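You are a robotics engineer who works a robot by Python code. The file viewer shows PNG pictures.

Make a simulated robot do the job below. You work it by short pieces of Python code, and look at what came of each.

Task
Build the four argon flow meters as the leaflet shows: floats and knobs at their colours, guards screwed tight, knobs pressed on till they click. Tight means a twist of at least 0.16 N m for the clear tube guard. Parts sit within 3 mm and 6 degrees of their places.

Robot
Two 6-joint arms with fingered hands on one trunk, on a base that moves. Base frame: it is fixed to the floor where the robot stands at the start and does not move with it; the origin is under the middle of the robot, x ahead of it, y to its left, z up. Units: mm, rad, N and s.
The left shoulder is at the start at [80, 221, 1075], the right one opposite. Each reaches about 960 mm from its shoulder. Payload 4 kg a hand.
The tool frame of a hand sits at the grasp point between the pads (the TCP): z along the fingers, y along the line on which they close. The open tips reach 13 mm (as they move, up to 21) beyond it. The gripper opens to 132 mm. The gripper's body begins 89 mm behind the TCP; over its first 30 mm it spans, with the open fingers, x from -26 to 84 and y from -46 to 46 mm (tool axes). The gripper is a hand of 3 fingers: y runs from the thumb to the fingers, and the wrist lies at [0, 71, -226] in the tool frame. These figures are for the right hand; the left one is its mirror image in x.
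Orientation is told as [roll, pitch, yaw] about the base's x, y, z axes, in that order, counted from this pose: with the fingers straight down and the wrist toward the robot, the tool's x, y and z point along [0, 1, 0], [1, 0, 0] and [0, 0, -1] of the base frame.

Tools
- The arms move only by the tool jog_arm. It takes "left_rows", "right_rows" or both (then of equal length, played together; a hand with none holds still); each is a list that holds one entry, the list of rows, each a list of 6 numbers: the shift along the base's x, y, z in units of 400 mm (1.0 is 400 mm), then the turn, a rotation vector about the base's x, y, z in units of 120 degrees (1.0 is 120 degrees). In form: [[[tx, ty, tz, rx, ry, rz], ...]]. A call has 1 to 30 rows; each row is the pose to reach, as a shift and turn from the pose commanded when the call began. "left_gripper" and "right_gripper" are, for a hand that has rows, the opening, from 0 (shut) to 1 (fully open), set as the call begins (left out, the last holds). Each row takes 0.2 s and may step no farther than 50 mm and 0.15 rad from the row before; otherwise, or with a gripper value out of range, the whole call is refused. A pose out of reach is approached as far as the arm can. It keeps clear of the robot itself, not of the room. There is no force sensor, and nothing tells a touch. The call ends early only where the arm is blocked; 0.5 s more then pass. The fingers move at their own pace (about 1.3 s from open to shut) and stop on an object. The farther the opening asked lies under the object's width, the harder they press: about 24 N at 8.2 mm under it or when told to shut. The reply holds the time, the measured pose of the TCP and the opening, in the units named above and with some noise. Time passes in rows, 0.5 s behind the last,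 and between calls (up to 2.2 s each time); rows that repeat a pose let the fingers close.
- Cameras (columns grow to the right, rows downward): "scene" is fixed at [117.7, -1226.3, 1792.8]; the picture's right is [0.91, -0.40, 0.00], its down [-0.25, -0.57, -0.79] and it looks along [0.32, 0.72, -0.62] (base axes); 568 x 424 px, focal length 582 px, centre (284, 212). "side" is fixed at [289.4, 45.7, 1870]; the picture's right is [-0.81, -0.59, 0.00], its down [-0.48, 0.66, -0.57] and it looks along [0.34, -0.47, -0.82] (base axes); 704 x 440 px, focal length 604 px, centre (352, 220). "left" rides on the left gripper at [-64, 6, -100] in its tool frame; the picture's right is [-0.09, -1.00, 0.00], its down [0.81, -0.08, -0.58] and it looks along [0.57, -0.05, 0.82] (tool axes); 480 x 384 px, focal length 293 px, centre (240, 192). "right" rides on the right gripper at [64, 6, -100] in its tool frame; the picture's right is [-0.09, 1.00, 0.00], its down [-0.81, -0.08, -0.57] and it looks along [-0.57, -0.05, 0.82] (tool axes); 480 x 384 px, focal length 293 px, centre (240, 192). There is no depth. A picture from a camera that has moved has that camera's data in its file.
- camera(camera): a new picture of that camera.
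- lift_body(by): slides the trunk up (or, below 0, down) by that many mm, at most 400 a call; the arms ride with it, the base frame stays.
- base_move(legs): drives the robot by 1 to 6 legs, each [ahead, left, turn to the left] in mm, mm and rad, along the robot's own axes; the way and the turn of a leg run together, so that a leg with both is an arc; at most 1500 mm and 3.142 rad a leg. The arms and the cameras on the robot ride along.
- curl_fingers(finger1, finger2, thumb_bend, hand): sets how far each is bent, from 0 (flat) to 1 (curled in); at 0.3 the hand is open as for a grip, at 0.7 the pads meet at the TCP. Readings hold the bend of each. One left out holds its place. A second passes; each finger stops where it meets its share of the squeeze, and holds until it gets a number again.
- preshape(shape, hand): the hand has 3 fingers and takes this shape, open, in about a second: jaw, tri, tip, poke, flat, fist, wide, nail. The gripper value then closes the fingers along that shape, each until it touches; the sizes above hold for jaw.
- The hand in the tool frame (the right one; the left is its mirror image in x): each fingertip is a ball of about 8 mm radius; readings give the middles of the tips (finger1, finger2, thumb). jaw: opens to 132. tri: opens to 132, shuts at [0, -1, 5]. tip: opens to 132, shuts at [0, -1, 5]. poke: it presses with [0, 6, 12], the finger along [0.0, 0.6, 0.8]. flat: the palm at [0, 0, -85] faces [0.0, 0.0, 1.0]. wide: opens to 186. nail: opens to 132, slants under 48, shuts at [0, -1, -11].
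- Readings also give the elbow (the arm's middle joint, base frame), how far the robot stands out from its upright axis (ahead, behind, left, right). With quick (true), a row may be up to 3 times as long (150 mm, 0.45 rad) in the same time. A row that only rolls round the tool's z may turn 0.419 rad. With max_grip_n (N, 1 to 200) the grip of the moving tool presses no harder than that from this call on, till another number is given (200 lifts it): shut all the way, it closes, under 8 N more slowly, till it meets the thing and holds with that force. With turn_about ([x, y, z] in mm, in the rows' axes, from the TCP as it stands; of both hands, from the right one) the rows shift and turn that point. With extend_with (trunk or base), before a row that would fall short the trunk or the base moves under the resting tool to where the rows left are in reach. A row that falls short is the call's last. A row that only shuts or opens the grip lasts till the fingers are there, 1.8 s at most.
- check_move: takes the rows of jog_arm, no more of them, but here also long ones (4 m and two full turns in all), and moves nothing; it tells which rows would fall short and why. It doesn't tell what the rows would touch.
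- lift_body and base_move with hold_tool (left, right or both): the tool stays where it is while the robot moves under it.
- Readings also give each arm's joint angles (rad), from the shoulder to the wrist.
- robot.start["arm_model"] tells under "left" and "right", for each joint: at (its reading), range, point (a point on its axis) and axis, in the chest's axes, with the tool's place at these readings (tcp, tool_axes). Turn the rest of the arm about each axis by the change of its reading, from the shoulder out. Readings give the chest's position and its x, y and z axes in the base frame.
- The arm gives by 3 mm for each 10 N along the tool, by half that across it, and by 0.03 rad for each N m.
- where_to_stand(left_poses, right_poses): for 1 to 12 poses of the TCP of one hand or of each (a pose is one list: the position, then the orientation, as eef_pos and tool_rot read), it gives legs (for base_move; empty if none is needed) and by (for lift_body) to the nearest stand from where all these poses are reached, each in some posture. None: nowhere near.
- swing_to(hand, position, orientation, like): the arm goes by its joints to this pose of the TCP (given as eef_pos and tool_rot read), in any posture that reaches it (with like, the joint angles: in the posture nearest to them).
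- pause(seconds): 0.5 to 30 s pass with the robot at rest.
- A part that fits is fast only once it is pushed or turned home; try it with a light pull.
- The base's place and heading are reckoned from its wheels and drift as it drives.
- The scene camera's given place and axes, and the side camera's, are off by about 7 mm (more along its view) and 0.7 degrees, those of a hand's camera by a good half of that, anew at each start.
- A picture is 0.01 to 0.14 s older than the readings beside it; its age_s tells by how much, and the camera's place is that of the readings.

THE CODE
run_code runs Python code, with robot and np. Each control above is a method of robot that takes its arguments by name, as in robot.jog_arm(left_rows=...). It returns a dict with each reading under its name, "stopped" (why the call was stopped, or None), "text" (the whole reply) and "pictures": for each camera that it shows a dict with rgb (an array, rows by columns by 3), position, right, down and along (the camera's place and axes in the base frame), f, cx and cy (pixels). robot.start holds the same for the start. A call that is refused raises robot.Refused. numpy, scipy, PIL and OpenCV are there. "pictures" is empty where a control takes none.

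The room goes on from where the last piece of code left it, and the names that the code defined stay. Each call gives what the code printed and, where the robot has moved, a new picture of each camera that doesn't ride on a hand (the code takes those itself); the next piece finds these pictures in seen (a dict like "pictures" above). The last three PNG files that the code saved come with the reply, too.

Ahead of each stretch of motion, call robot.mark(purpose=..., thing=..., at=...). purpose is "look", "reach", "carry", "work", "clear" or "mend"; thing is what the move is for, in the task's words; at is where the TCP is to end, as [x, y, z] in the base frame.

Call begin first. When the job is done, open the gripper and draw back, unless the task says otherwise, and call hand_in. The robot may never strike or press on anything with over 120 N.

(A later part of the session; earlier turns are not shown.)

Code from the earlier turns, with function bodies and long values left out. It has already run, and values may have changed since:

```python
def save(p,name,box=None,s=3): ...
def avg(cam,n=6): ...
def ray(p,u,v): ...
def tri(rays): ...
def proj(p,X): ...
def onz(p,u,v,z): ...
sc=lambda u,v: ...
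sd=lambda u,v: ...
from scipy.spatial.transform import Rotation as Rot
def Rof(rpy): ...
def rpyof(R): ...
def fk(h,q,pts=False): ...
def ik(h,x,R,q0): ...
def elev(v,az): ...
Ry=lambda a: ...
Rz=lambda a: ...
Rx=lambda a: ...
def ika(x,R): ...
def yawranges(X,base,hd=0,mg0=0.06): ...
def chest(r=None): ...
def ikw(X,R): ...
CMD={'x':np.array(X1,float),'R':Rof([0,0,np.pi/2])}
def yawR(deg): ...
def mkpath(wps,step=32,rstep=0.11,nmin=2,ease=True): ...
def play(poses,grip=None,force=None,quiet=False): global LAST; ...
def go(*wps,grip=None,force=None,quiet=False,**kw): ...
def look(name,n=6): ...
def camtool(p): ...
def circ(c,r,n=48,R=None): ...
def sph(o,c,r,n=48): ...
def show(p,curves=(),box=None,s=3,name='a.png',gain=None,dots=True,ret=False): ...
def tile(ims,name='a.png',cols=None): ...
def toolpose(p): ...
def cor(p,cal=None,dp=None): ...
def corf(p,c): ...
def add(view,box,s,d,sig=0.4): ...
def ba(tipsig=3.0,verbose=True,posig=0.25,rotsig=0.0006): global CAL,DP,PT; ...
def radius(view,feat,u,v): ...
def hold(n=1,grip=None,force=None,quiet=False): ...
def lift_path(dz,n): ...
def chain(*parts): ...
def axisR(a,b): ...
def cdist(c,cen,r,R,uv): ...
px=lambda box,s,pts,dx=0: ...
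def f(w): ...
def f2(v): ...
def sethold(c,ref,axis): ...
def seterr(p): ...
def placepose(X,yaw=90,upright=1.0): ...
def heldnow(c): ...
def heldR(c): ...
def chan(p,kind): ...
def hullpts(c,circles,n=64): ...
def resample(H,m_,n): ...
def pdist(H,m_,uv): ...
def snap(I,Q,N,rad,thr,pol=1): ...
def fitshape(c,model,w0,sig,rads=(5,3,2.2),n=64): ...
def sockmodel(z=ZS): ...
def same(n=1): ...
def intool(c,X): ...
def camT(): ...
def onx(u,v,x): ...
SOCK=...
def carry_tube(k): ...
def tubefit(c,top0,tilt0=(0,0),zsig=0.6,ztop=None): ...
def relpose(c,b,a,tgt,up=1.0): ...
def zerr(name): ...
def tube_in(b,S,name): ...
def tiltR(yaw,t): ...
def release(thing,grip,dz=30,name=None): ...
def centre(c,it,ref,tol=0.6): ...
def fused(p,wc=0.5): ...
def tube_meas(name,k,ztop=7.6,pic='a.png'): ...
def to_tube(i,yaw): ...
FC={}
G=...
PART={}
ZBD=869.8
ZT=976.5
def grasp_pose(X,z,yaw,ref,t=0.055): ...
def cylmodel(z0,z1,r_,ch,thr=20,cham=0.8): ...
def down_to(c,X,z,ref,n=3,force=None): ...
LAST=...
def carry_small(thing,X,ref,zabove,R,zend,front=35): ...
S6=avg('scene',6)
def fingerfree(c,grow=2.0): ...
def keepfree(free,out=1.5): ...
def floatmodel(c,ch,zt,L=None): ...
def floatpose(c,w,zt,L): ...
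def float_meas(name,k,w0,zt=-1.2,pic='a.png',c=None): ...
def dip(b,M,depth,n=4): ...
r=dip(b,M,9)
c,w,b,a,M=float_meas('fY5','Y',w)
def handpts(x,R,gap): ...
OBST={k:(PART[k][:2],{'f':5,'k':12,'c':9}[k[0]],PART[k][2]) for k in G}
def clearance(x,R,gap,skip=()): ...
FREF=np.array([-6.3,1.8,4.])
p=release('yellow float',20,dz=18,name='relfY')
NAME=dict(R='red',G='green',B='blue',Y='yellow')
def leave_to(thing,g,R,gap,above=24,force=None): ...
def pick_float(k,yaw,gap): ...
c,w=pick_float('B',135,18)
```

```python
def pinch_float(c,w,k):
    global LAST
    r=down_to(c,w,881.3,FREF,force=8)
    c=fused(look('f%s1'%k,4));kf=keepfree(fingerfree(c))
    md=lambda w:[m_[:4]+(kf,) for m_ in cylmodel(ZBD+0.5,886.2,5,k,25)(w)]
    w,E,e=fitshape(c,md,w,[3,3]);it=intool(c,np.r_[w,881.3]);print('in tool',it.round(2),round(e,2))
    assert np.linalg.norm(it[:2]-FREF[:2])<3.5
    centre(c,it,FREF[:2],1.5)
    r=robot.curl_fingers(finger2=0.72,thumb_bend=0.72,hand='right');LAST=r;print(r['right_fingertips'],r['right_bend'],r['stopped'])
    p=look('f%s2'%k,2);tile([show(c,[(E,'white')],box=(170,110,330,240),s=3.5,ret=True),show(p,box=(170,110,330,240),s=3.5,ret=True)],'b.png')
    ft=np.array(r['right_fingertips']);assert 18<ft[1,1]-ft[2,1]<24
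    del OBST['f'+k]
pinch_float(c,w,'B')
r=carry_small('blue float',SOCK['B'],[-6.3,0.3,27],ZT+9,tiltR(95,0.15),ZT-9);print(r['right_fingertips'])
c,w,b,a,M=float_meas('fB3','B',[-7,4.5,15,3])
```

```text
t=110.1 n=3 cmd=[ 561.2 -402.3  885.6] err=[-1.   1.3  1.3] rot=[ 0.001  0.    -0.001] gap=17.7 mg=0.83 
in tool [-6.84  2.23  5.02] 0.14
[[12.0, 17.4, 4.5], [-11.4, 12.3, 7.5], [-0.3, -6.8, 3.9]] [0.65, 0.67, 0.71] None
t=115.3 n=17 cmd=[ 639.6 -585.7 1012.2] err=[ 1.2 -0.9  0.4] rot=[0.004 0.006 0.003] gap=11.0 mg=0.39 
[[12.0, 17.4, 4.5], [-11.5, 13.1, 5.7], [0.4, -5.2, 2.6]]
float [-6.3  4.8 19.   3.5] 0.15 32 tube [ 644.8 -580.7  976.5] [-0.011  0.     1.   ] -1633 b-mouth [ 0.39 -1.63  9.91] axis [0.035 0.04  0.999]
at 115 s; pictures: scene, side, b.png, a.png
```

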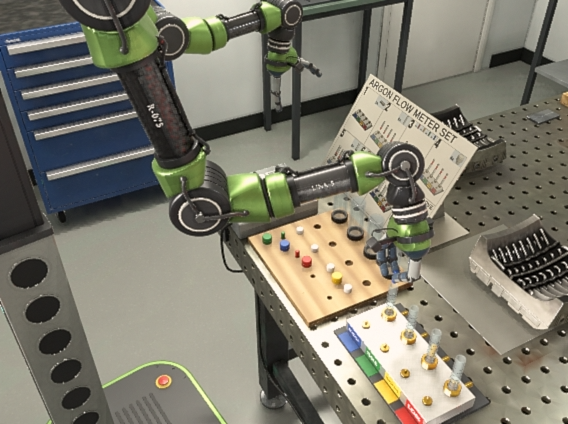

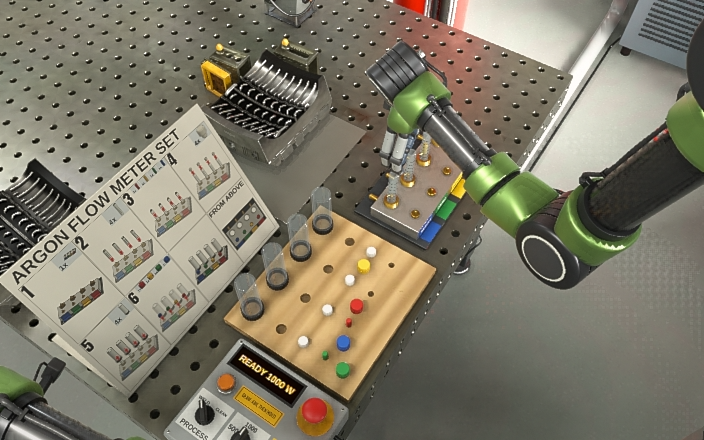

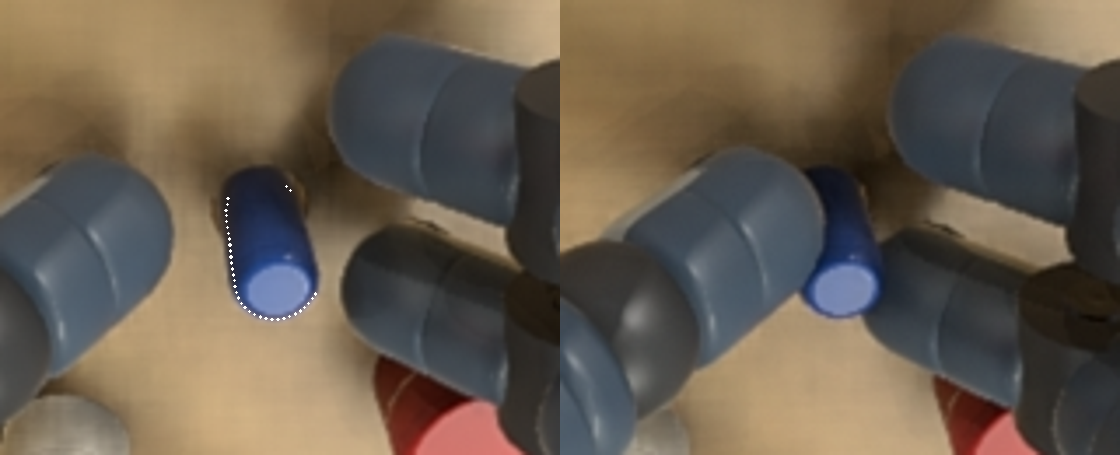

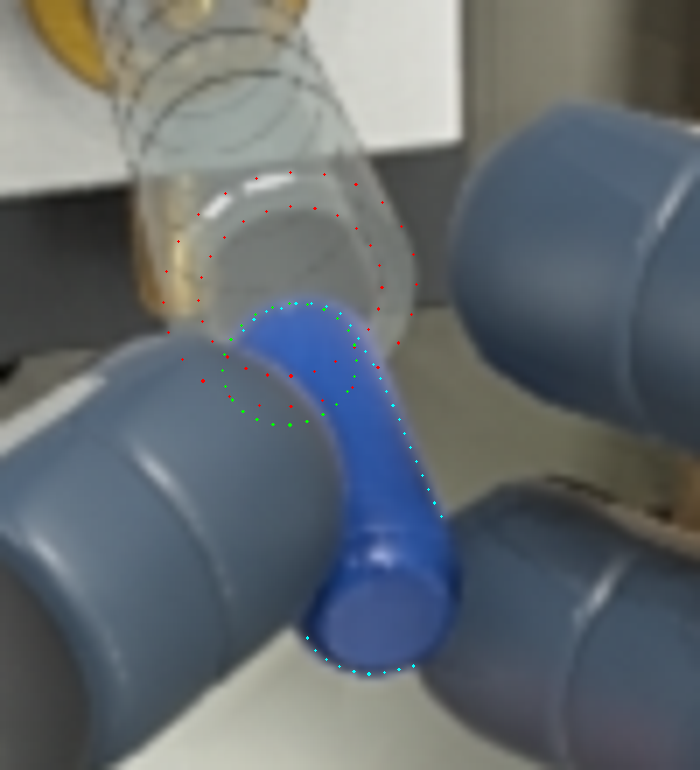

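```python
def float_in(k,c,w,b,a,M,zt=-0.8):
    r=go(relpose(c,b,a,M+[0,0,1.5],up=0.7),step=5,rstep=0.04)
    c,w,b,a,M=float_meas('f%s4'%k,k,w,zt=zt)
    assert np.linalg.norm((b-M)[:2])<2.2
    f0=np.array(LAST['right_fingertips']);r=dip(b,M,9);print((np.array(r['right_fingertips'])-f0).round(1).tolist())
    p=look('f%s5'%k,3);show(p,box=(200,105,300,215),s=6,name='b.png')
float_in('B',c,w,b,a,M)
```

```text
t=116.3 n=3 cmd=[ 638.6 -584.7 1003.5] err=[ 0.6 -0.1  0.2] rot=[-0.     0.     0.005] gap=11.0 mg=0.45 
float [-6.7  5.  20.3  5.1] 0.17 31 tube [ 644.9 -580.7  976.5] [-0.005 -0.002  1.   ] -1636 b-mouth [-0.7   0.75  1.  ] axis [0.02  0.031 0.999]
t=117.7 n=4 cmd=[ 639.3 -585.5  993.5] err=[-0.7  0.4 -0.5] rot=[0.002 0.    0.004] gap=11.0 mg=0.48 
[[0.0, 0.0, 0.0], [0.0, 0.0, 0.0], [0.0, 0.0, 0.0]]
at 118 s; pictures: scene, side, a.png, b.png
```

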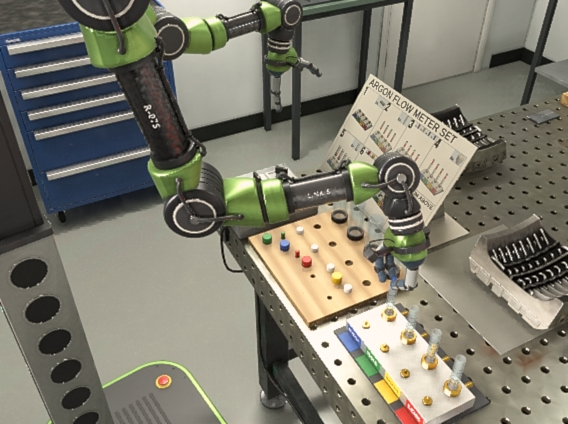

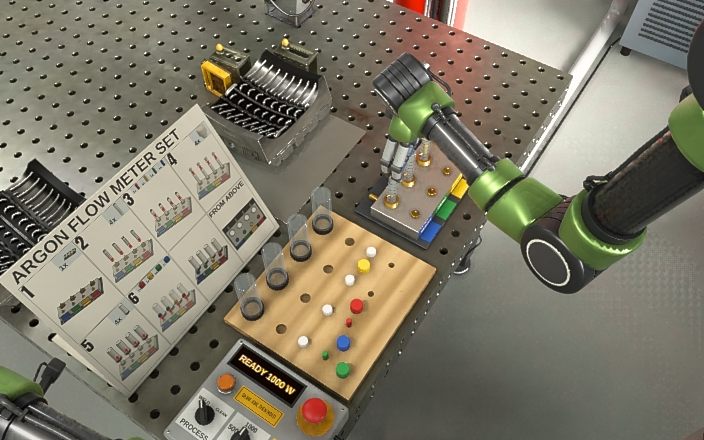

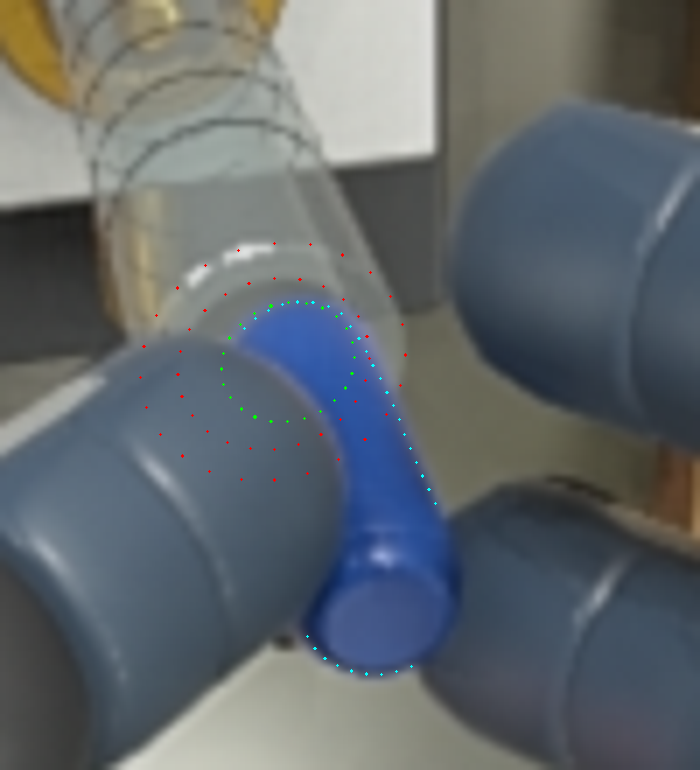

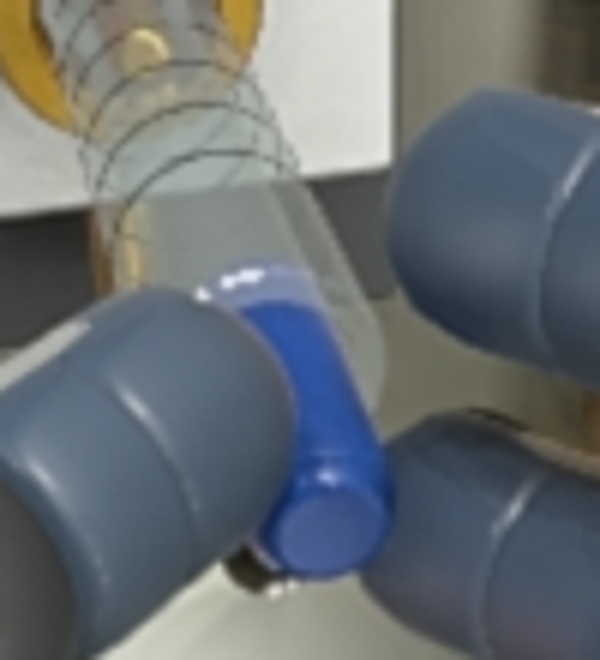

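```python
p=release('blue float',18,dz=18,name='relfB');show(p,name='c.png',s=2)
c,w=pick_float('R',170,18)
```

```text
t=119.1 n=4 cmd=[ 639.3 -585.5 1011.5] err=[1.6 0.5 0.4] rot=[0.002 0.    0.005] gap=16.7 mg=0.46 
path clearance (22.1, 'tB')
t=123.9 n=18 cmd=[ 560.5 -328.5  909.1] err=[ 0.8 -2.1 -0.7] rot=[ 0.003  0.004 -0.   ] gap=17.0 mg=0.34 
float at [ 558.7 -322.2] 0.46 53 shift [-0.7 -0.3]
at 124 s; pictures: scene, side, c.png, a.png
```

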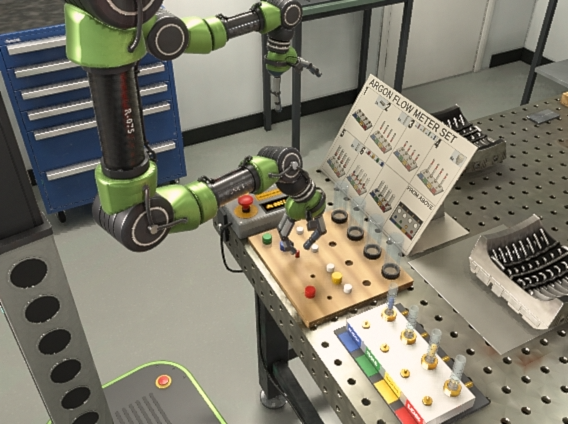

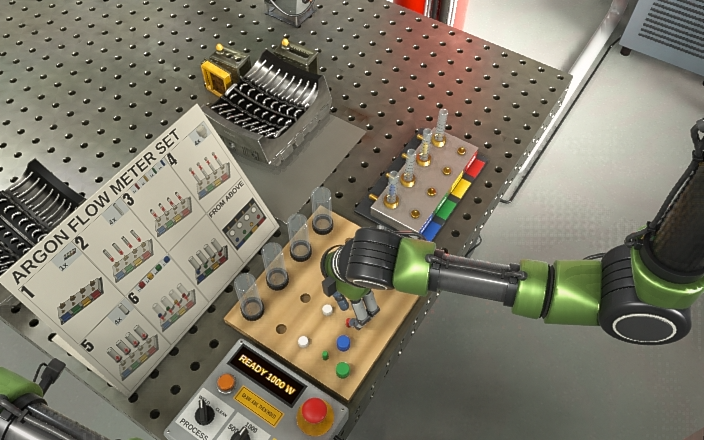

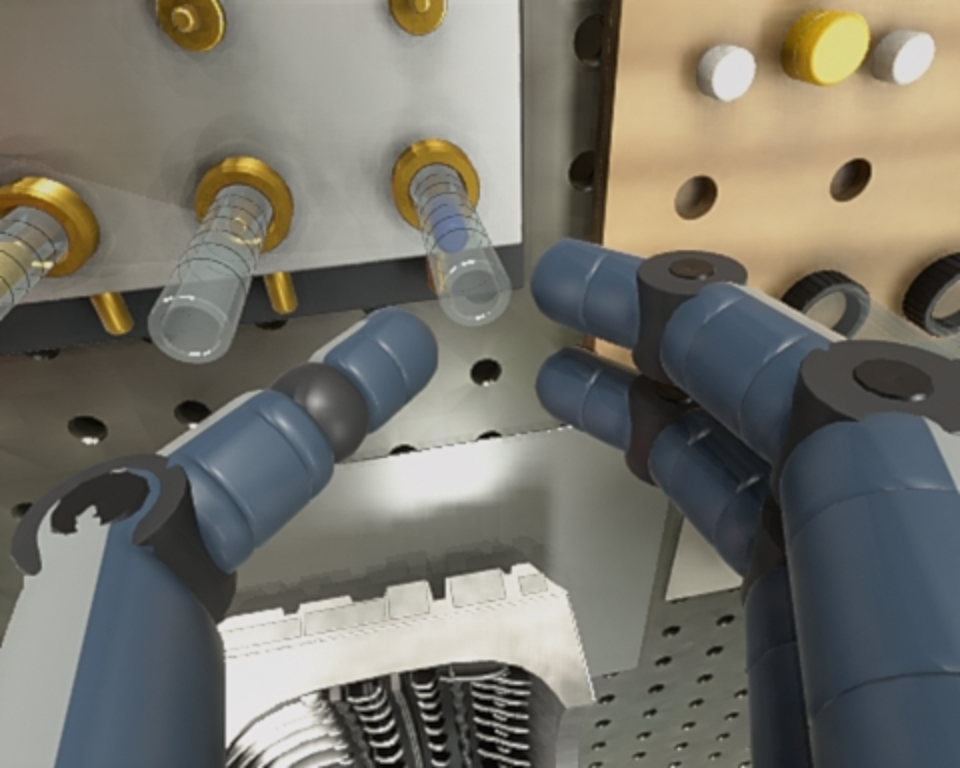

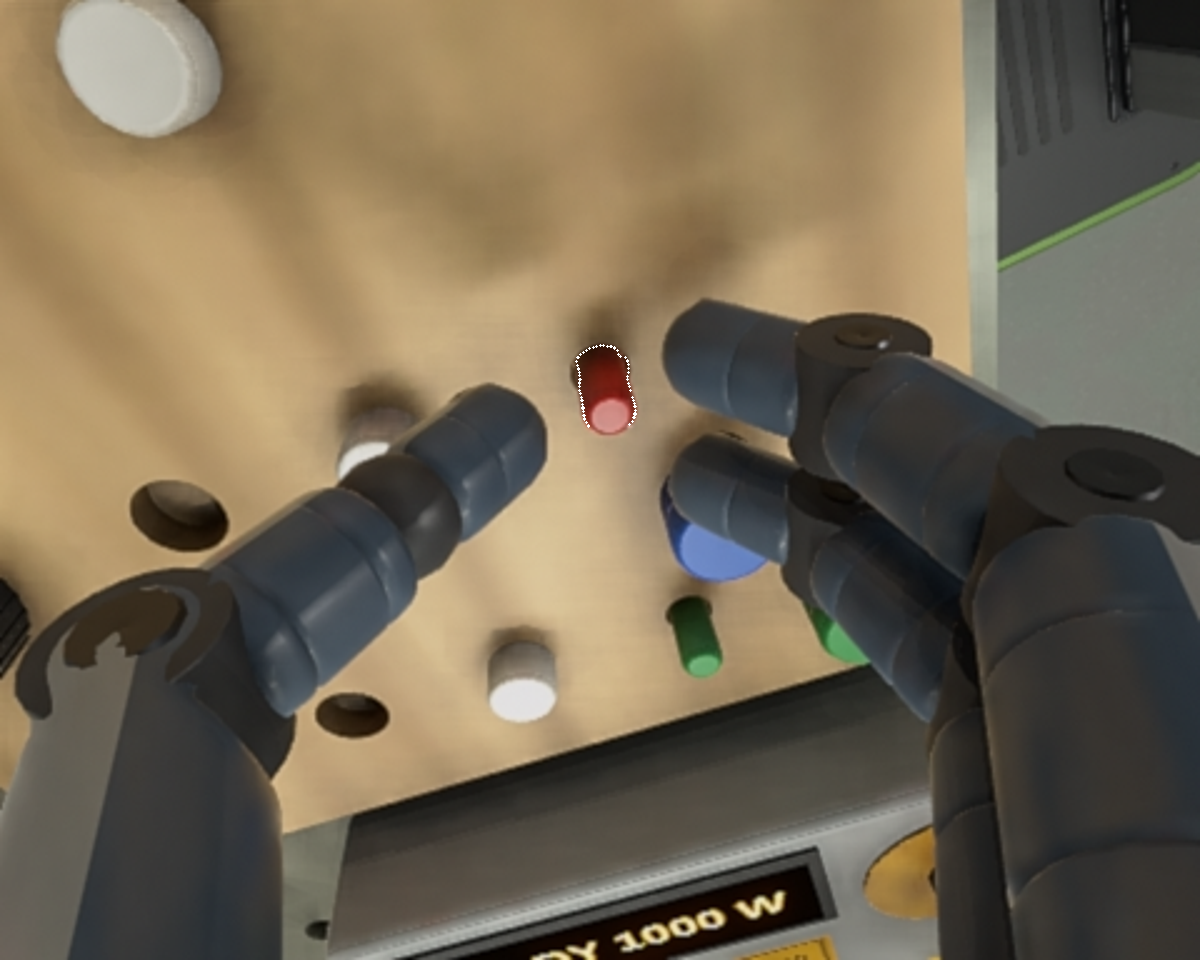

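```python
S7=avg('scene',6);D7=avg('side',6)
tile([show(S6,box=(235,200,420,335),s=4,ret=True),show(S7,box=(235,200,420,335),s=4,ret=True)],'a.png')
show(D7,box=(215,110,500,410),s=4,name='b.png')
print(onz(corf(S7,FC['scene']),310.5,289,887).round(1))
print(LAST['text'])
```

```text
[ 532.2 -445.3  887. ]
time_s: 123.9
left_eef_pos: [768.5, 128.8, 1049.7]
left_tool_rot: [-0.001, -0.496, 0.207]
left_finger_gap: 131.9
left_shape: jaw
left_bend: [0.3, 0.3, 0.3]
left_fingertips: [[-11.8, 74.2, 5.1], [12.6, 74.3, 5.9], [0.7, -74.5, 4.5]]
left_joint angles: [0.0, 0.646, 0.0, 0.976, 0.0, -1.819, 0.0]
left_elbow: [384.2, 47.3, 1306.2]
right_eef_pos: [561.3, -330.6, 908.4]
right_tool_rot: [-0.002, -0.104, 2.967]
right_finger_gap: 17.0
right_shape: tri
right_bend: [0.64, 0.64, 0.65]
right_fingertips: [[12.0, 17.4, 4.5], [-11.4, 17.7, 5.6], [-0.5, -18.2, 3.2]]
right_joint angles: [-0.168, -0.18, 0.0, 1.676, -0.354, -0.998, -2.475]
right_elbow: [195.2, -444.6, 1205.8]
right joints allow a turn about the tool's z of: [1.745, -0.349]
trunk travel left (down, up): [-833.0, 7.0]
robot x, y, heading: [98.9, -235.6, 0.209]
stands out: [807.0, 290.0, 293.0, 303.0]
chest position: [104.6, -235.7, 1580.5]
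chest axes: [[0.9789, 0.2042, -0.0025], [-0.2042, 0.9789, 0.0], [0.0025, 0.0006, 1.0]]
at 124 s; pictures: a.png, b.png
```

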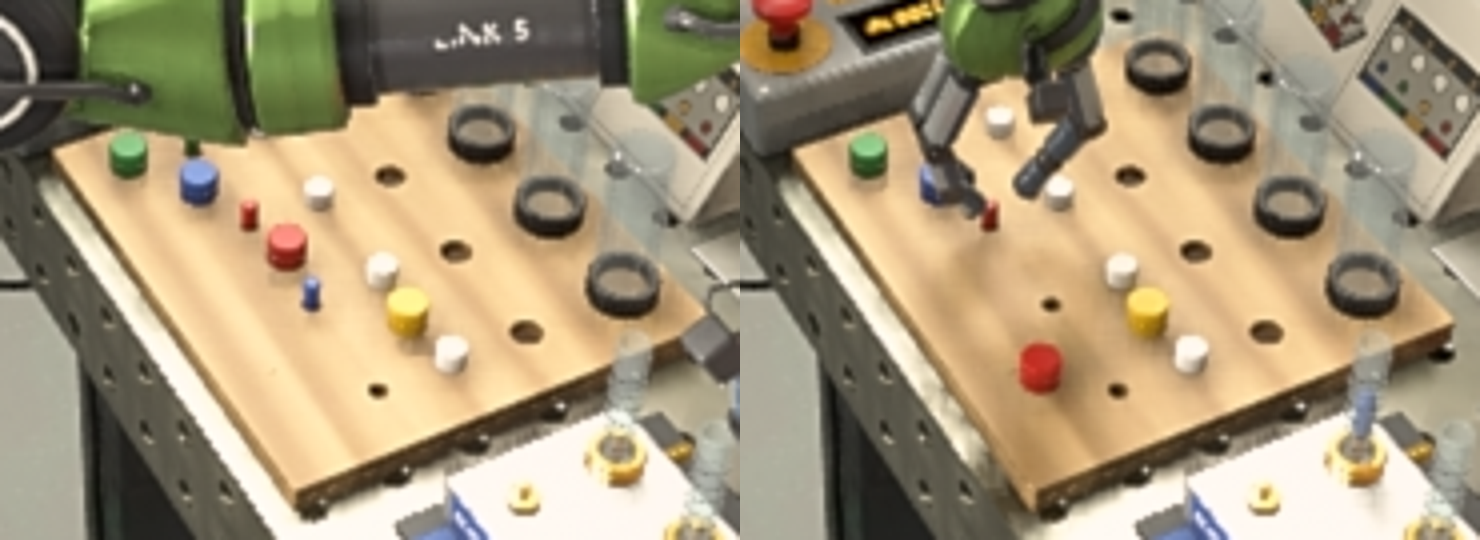

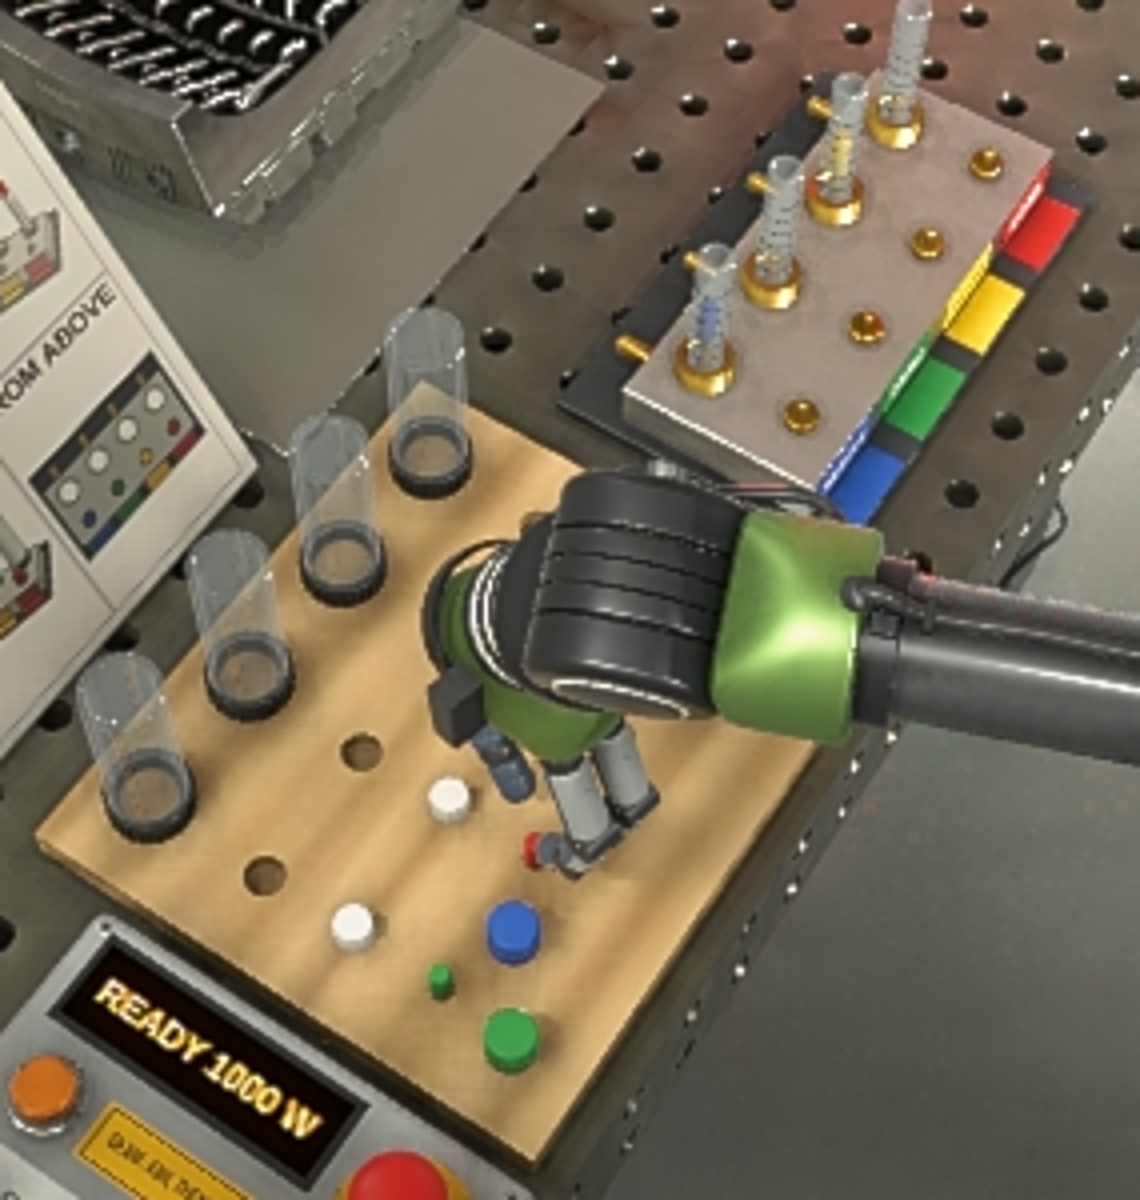

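```python
PART['kR']=np.array([532.2,-445.3,887]);OBST['kR']=(PART['kR'][:2],12,887)
def carry_small(thing,X,ref,zabove,R,zend,front=38):
    x=CMD['x'].copy();t=np.r_[X[:2],zabove]-R@np.array(ref)
    robot.mark(purpose='carry',thing=thing,at=[float(t[0]),float(t[1]),float(t[2]-zabove+zend)])
    rv=Rot.from_matrix(R@CMD['R'].T).as_rotvec();Rk=lambda f_,R0_=CMD['R']:Rot.from_rotvec(f_*rv).as_matrix()@R0_
    wps=[(x+[2,-10,50],Rk(0.08))]
    ym=min(-540,x[1]-45)
    if t[1]<-600: wps+=[(np.array([max(x[0],min(x[0]+35,t[0]-front)),ym,t[2]-2]),Rk(0.85)),(t+[-10,28,4],R)]
    else: wps+=[(np.array([0.5*(x[0]+t[0])+8,t[1]+42,t[2]-2]),Rk(0.85))]
    ps=chain(lambda:lift_path(18,3),lambda:mkpath(wps+[(t,R)],step=34,rstep=0.105))
    return play(ps)
pinch_float(c,w,'R')
r=carry_small('red float',SOCK['R'],[-5.8,0.,27],ZT+8,tiltR(90,0.17),ZT-9);print(r['right_fingertips'])
c,w,b,a,M=float_meas('fR3','R',[-6.7,4.8,18,4],zt=-0.8)
```

```text
t=125.0 n=3 cmd=[ 559.7 -328.   885.2] err=[ 0.7  0.1 -0.4] rot=[ 0.002  0.001 -0.   ] gap=17.0 mg=0.55 
in tool [-6.37  1.01  3.87] 0.29
[[12.0, 17.4, 4.5], [-12.0, 12.1, 5.5], [0.3, -5.4, 2.5]] [0.64, 0.67, 0.72] None
Traceback (most recent call last):
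  File "code58", line 13, in <module>
    pinch_float(c,w,'R')
    ~~~~~~~~~~~^^^^^^^^^
  File "code54", line 12, in pinch_float
    ft=np.array(r['right_fingertips']);assert 18<ft[1,1]-ft[2,1]<24
                                              ^^^^^^^^^^^^^^^^^^^^^
AssertionError
at 126 s; pictures: scene, side, b.png
```

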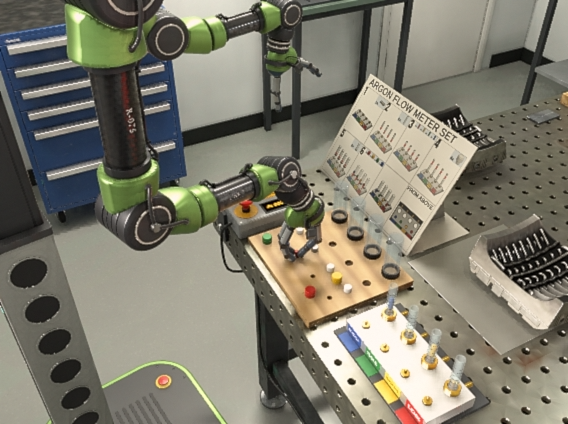

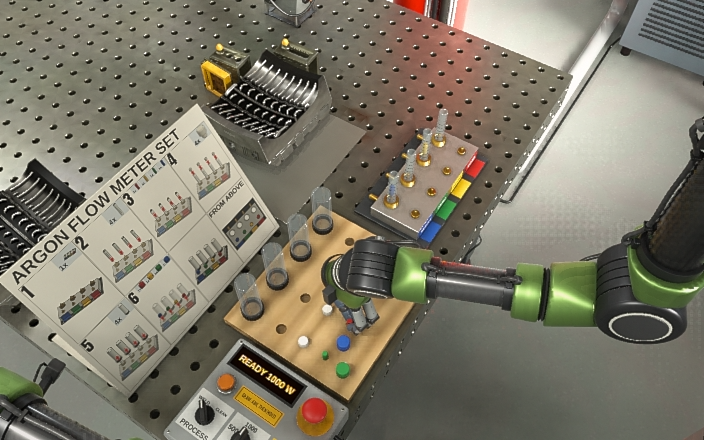

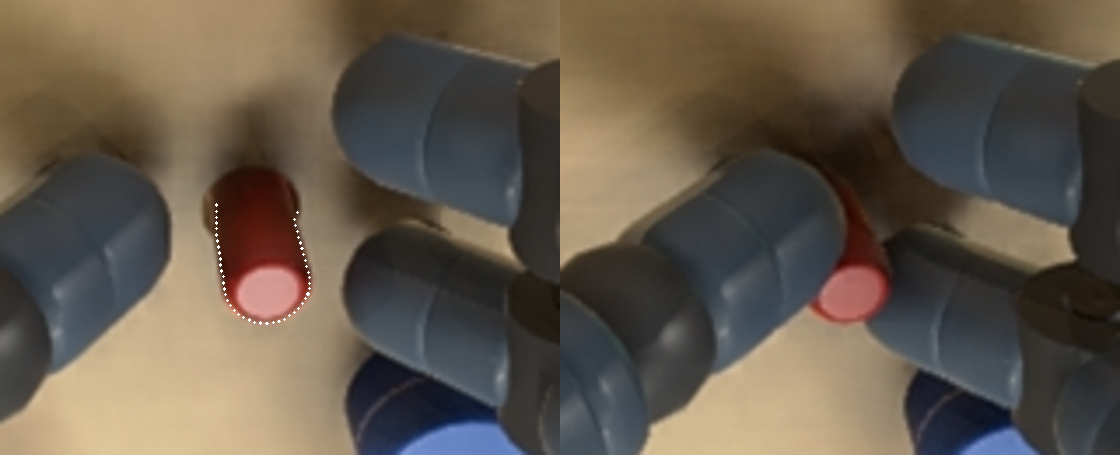

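```python
del OBST['fR']
r=carry_small('red float',SOCK['R'],[-5.8,0.,27],ZT+8,tiltR(90,0.17),ZT-9);print(r['right_fingertips'])
c,w,b,a,M=float_meas('fR3','R',[-6.7,4.8,18,4],zt=-1.2)
```

```text
t=132.6 n=25 cmd=[ 649.8 -783.  1011.1] err=[ 1.   0.5 -0.2] rot=[ 0.004 -0.002  0.001] gap=9.7 mg=0.45 
[[12.0, 17.4, 4.5], [-11.8, 12.7, 5.9], [-0.2, -3.9, 1.9]]
float [-7.   5.3 26.7  6.8] 0.17 32 tube [ 655.7 -779.5  976.5] [-0.007  0.001  1.   ] -1483 b-mouth [-0.29 -0.83  8.83] axis [0.065 0.095 0.993]
at 133 s; pictures: scene, side, a.png
```

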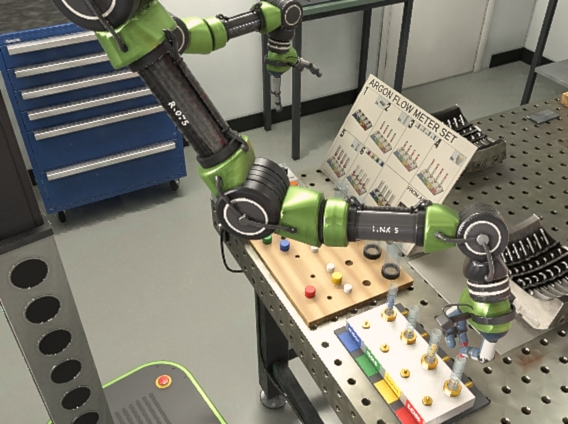

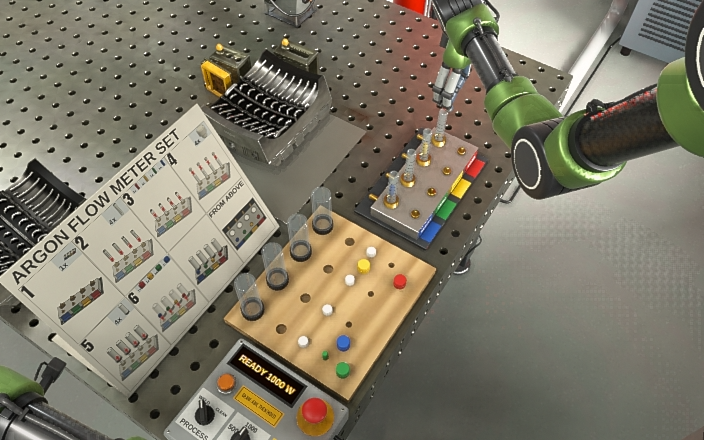

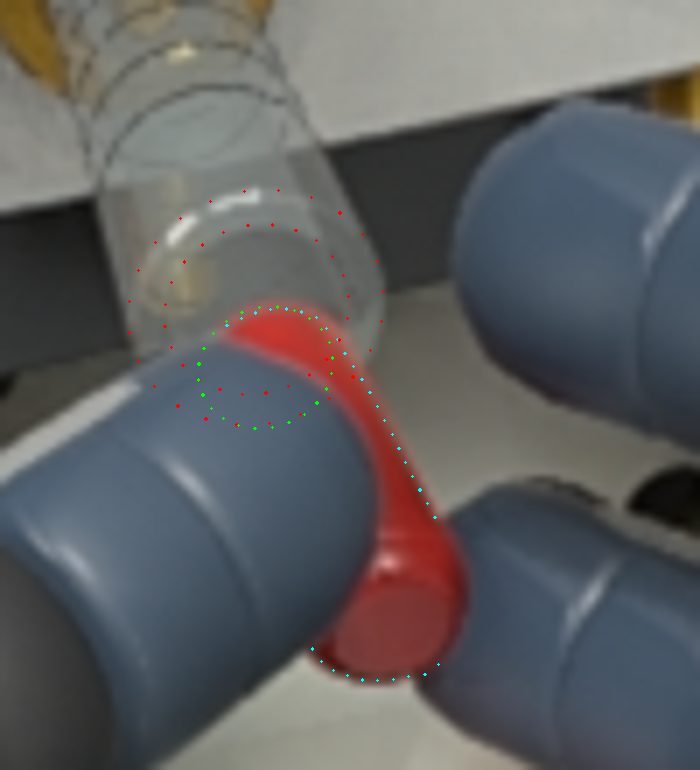

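```python
float_in('R',c,w,b,a,M,zt=-1.2)
```

```text
t=133.7 n=3 cmd=[ 648.9 -783.8 1003.3] err=[-0.6  0.7 -1.7] rot=[0.001 0.001 0.001] gap=9.7 mg=0.67 
float [-7.   5.4 27.1  7.4] 0.15 32 tube [ 656.  -778.7  976.5] [-0.007  0.003  1.   ] -1570 b-mouth [-1.44 -0.85  0.72] axis [0.029 0.035 0.999]
t=134.9 n=4 cmd=[ 650.4 -783.   993.6] err=[ 0.5  1.2 -2.1] rot=[0.001 0.001 0.001] gap=9.7 mg=0.69 
[[0.0, 0.0, 0.0], [0.0, 0.0, 0.0], [0.0, 0.0, 0.0]]
at 135 s; pictures: scene, side, a.png, b.png
```

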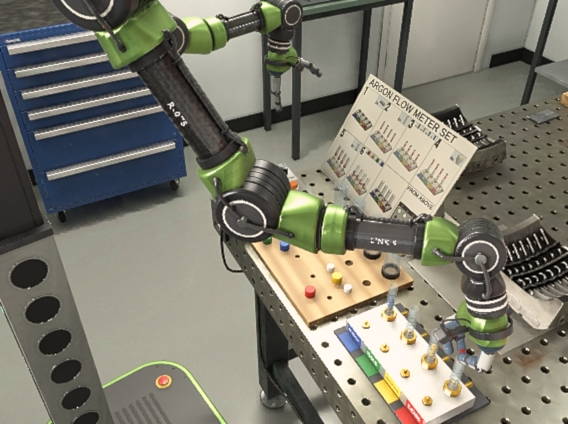

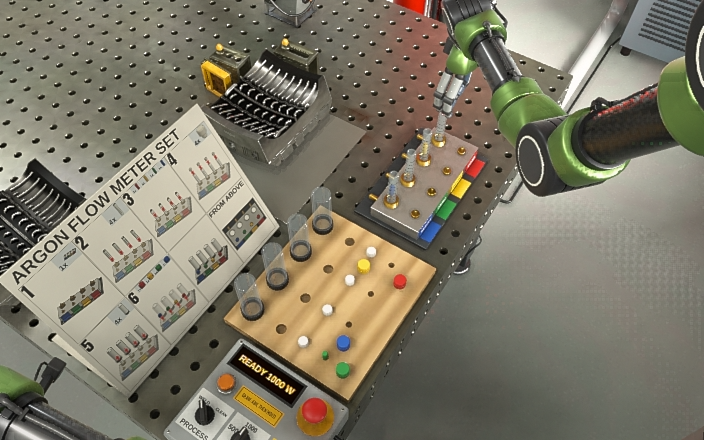

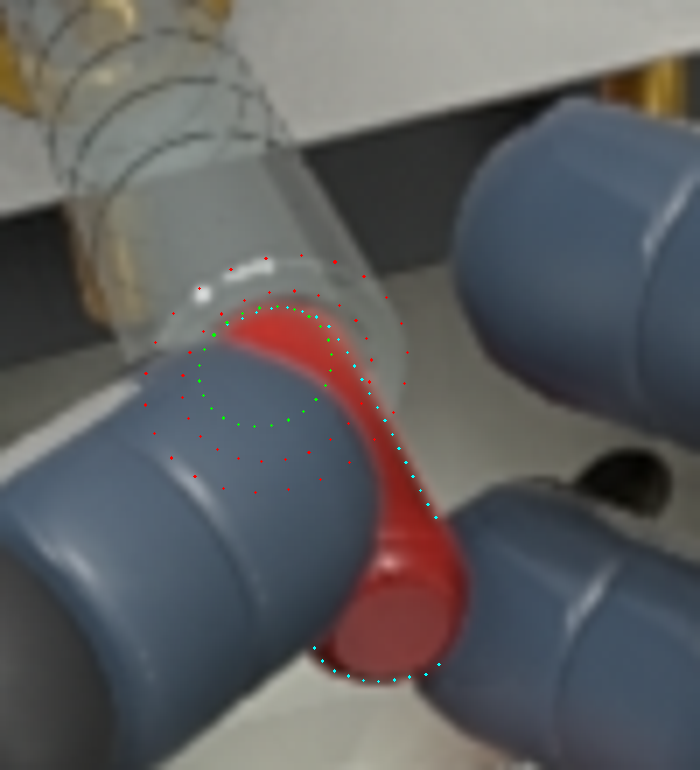

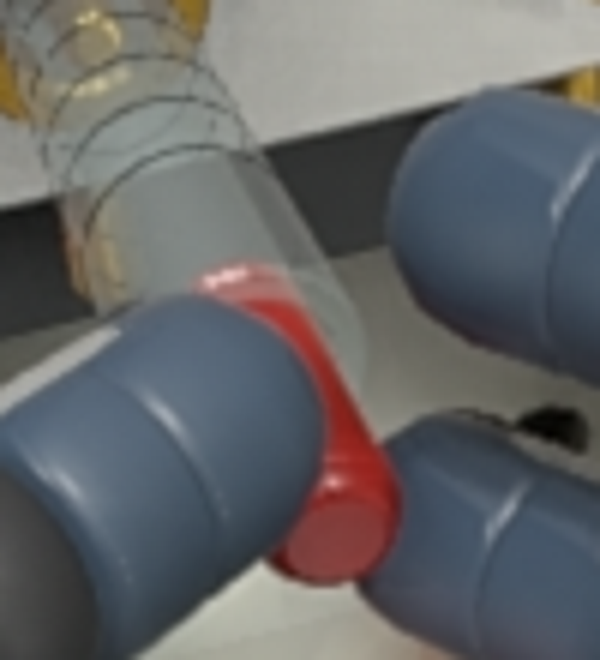

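```python
print([(y,clearance(*grasp_pose(PART['fG'],881.3,y,FREF,0.1),16,['fG'])) for y in range(160,176,2)])
p=release('red float',16,dz=18,name='relfR');show(p,name='c.png',s=2)
c,w=pick_float('G',166,16)
```

```text
[(160, (1.4, 'kG')), (162, (2.2, 'kG')), (164, (3.0, 'kG')), (166, (2.5, 'kB')), (168, (1.8, 'kB')), (170, (1.0, 'kB')), (172, (0.3, 'kB')), (174, (-0.4, 'kB'))]
t=137.0 n=4 cmd=[ 650.4 -783.  1011.6] err=[-0.5  0.6 -0.2] rot=[0.001 0.001 0.001] gap=14.9 mg=0.66 
path clearance (21.3, 'tR')
t=142.1 n=20 cmd=[ 556.2 -254.7  909.1] err=[-0.9  1.7  0.9] rot=[-0.002 -0.    -0.   ] gap=14.9 mg=0.60 
float at [ 556.4 -248.3] 0.5 45 shift [ 0.9 -0.3]
at 142 s; pictures: scene, side, c.png, a.png
```

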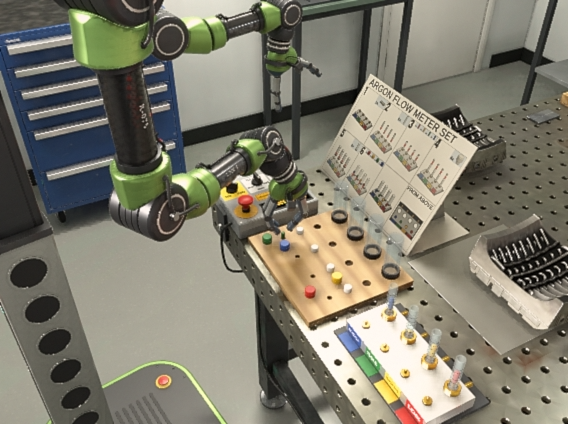

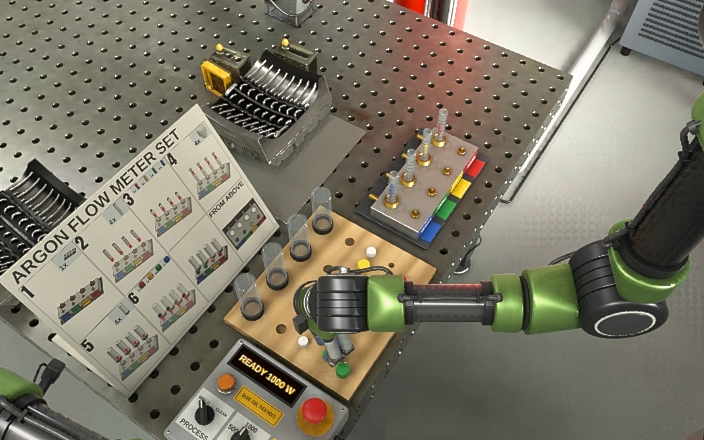

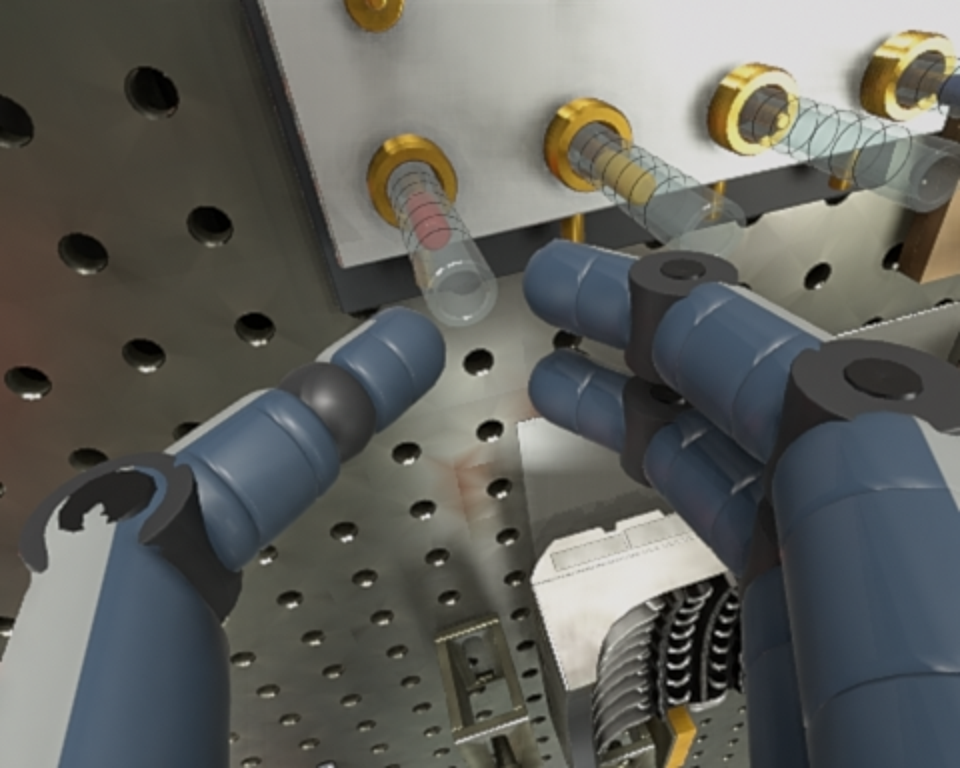

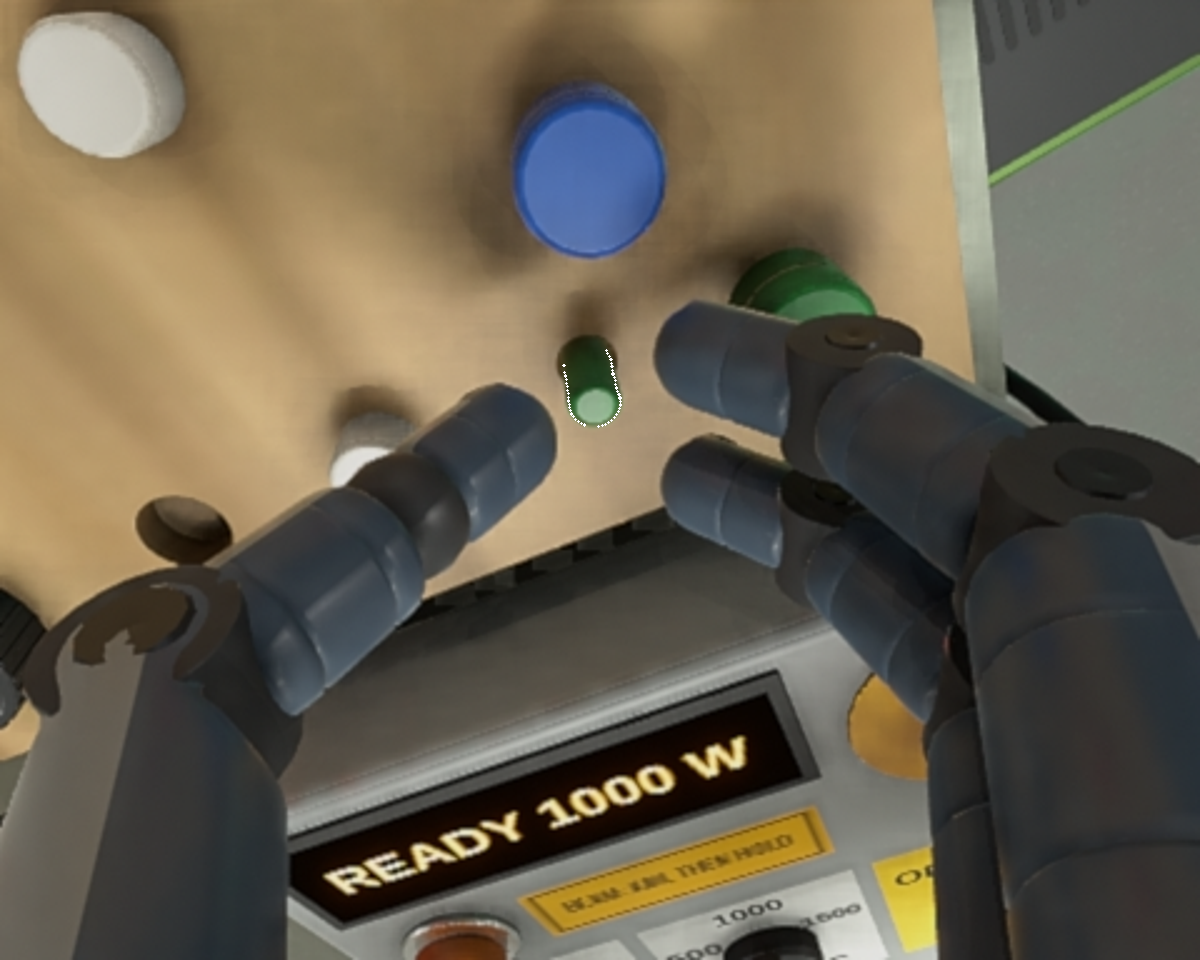

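```python
FREF=np.array([-6.0,1.2,4.]);k='G'
r=down_to(c,w,881.0,FREF,force=8)
c=fused(look('fG1',4));kf=keepfree(fingerfree(c))
w,E,e=fitshape(c,lambda w:[m_[:4]+(kf,) for m_ in cylmodel(ZBD+0.5,886.2,5,k,25)(w)],w,[3,3]);it=intool(c,np.r_[w,881.3]);print('in tool',it.round(2),round(e,2))
assert np.linalg.norm(it[:2]-FREF[:2])<3.5
centre(c,it,FREF[:2],1.5)
r=robot.curl_fingers(finger2=0.73,thumb_bend=0.705,hand='right');LAST=r;print(r['right_fingertips'],r['right_bend'],r['stopped'])
p=look('fG2',2);tile([show(c,[(E,'white')],box=(170,110,330,240),s=3.5,ret=True),show(p,box=(170,110,330,240),s=3.5,ret=True)],'b.png')
ft=np.array(r['right_fingertips']);assert 16.5<ft[1,1]-ft[2,1]<24 and ft[1,1]>7.5
del OBST['fG']
r=carry_small('green float',SOCK['G'],[-6,-1.,27],ZT+8,tiltR(90,0.14),ZT-9);print(r['right_fingertips'])
c,w,b,a,M=float_meas('fG3','G',[-6.7,3.2,15,4],zt=-1.2)
```

```text
t=143.2 n=3 cmd=[ 557.6 -255.2  884.6] err=[-0.   0.7 -0.4] rot=[-0.002 -0.    -0.   ] gap=14.9 mg=0.84 
in tool [-6.29  3.47  3.75] 0.22
t=144.0 n=1 cmd=[ 555.5 -254.4  884.6] err=[ 1.  -0.7 -0.4] rot=[-0.001 -0.001 -0.001] gap=16.6 mg=0.87 
[[12.4, 16.2, 4.8], [-11.2, 5.1, 1.9], [-0.2, -16.3, 5.3]] [0.65, 0.72, 0.67] None
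Traceback (most recent call last):
  File "code62", line 10, in <module>
    ft=np.array(r['right_fingertips']);assert 16.5<ft[1,1]-ft[2,1]<24 and ft[1,1]>7.5
                                              ^^^^^^^^^^^^^^^^^^^^^^^^^^^^^^^^^^^^^^^
AssertionError
at 145 s; pictures: scene, side, b.png
```

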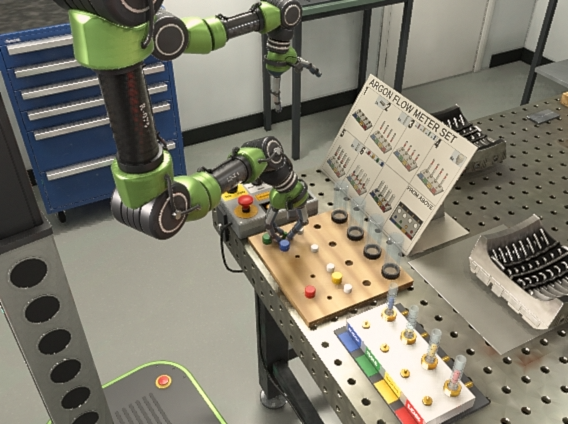

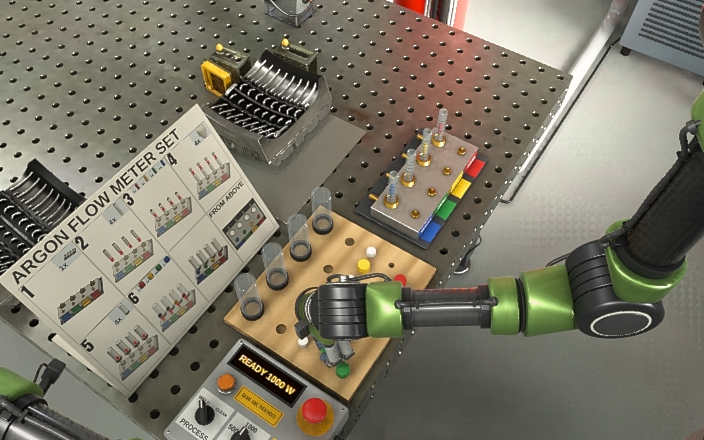

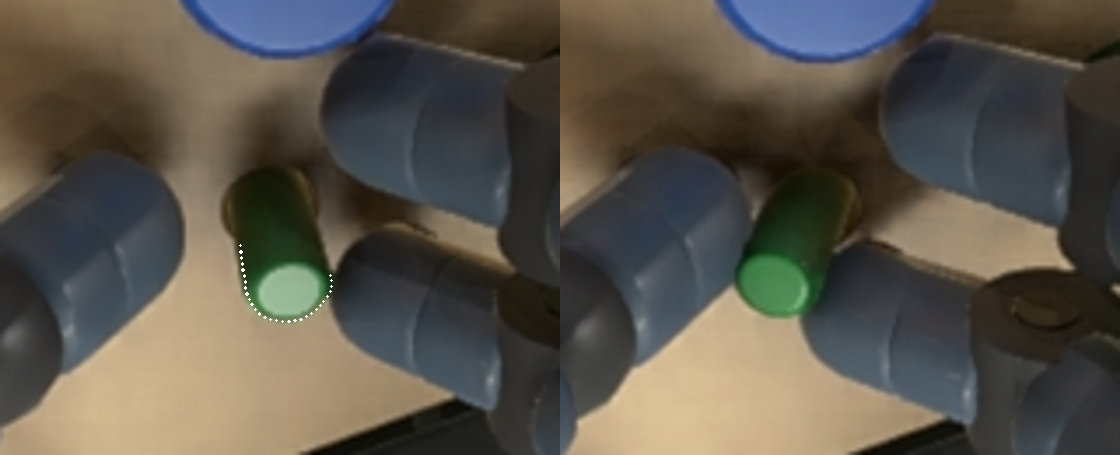

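```python
robot.mark(purpose='mend',thing='green float',at=CMD['x'].tolist())
r=robot.curl_fingers(finger2=0.685,hand='right');LAST=r;print(r['right_fingertips'],r['right_bend'],r['stopped'])
p=look('fG2b',2);show(p,box=(170,110,330,240),s=5,name='b.png')
```

```text
[[12.4, 16.2, 4.8], [-12.0, 10.9, 4.2], [-0.2, -16.3, 5.3]] [0.65, 0.69, 0.67] None
at 146 s; pictures: scene, side, b.png
```

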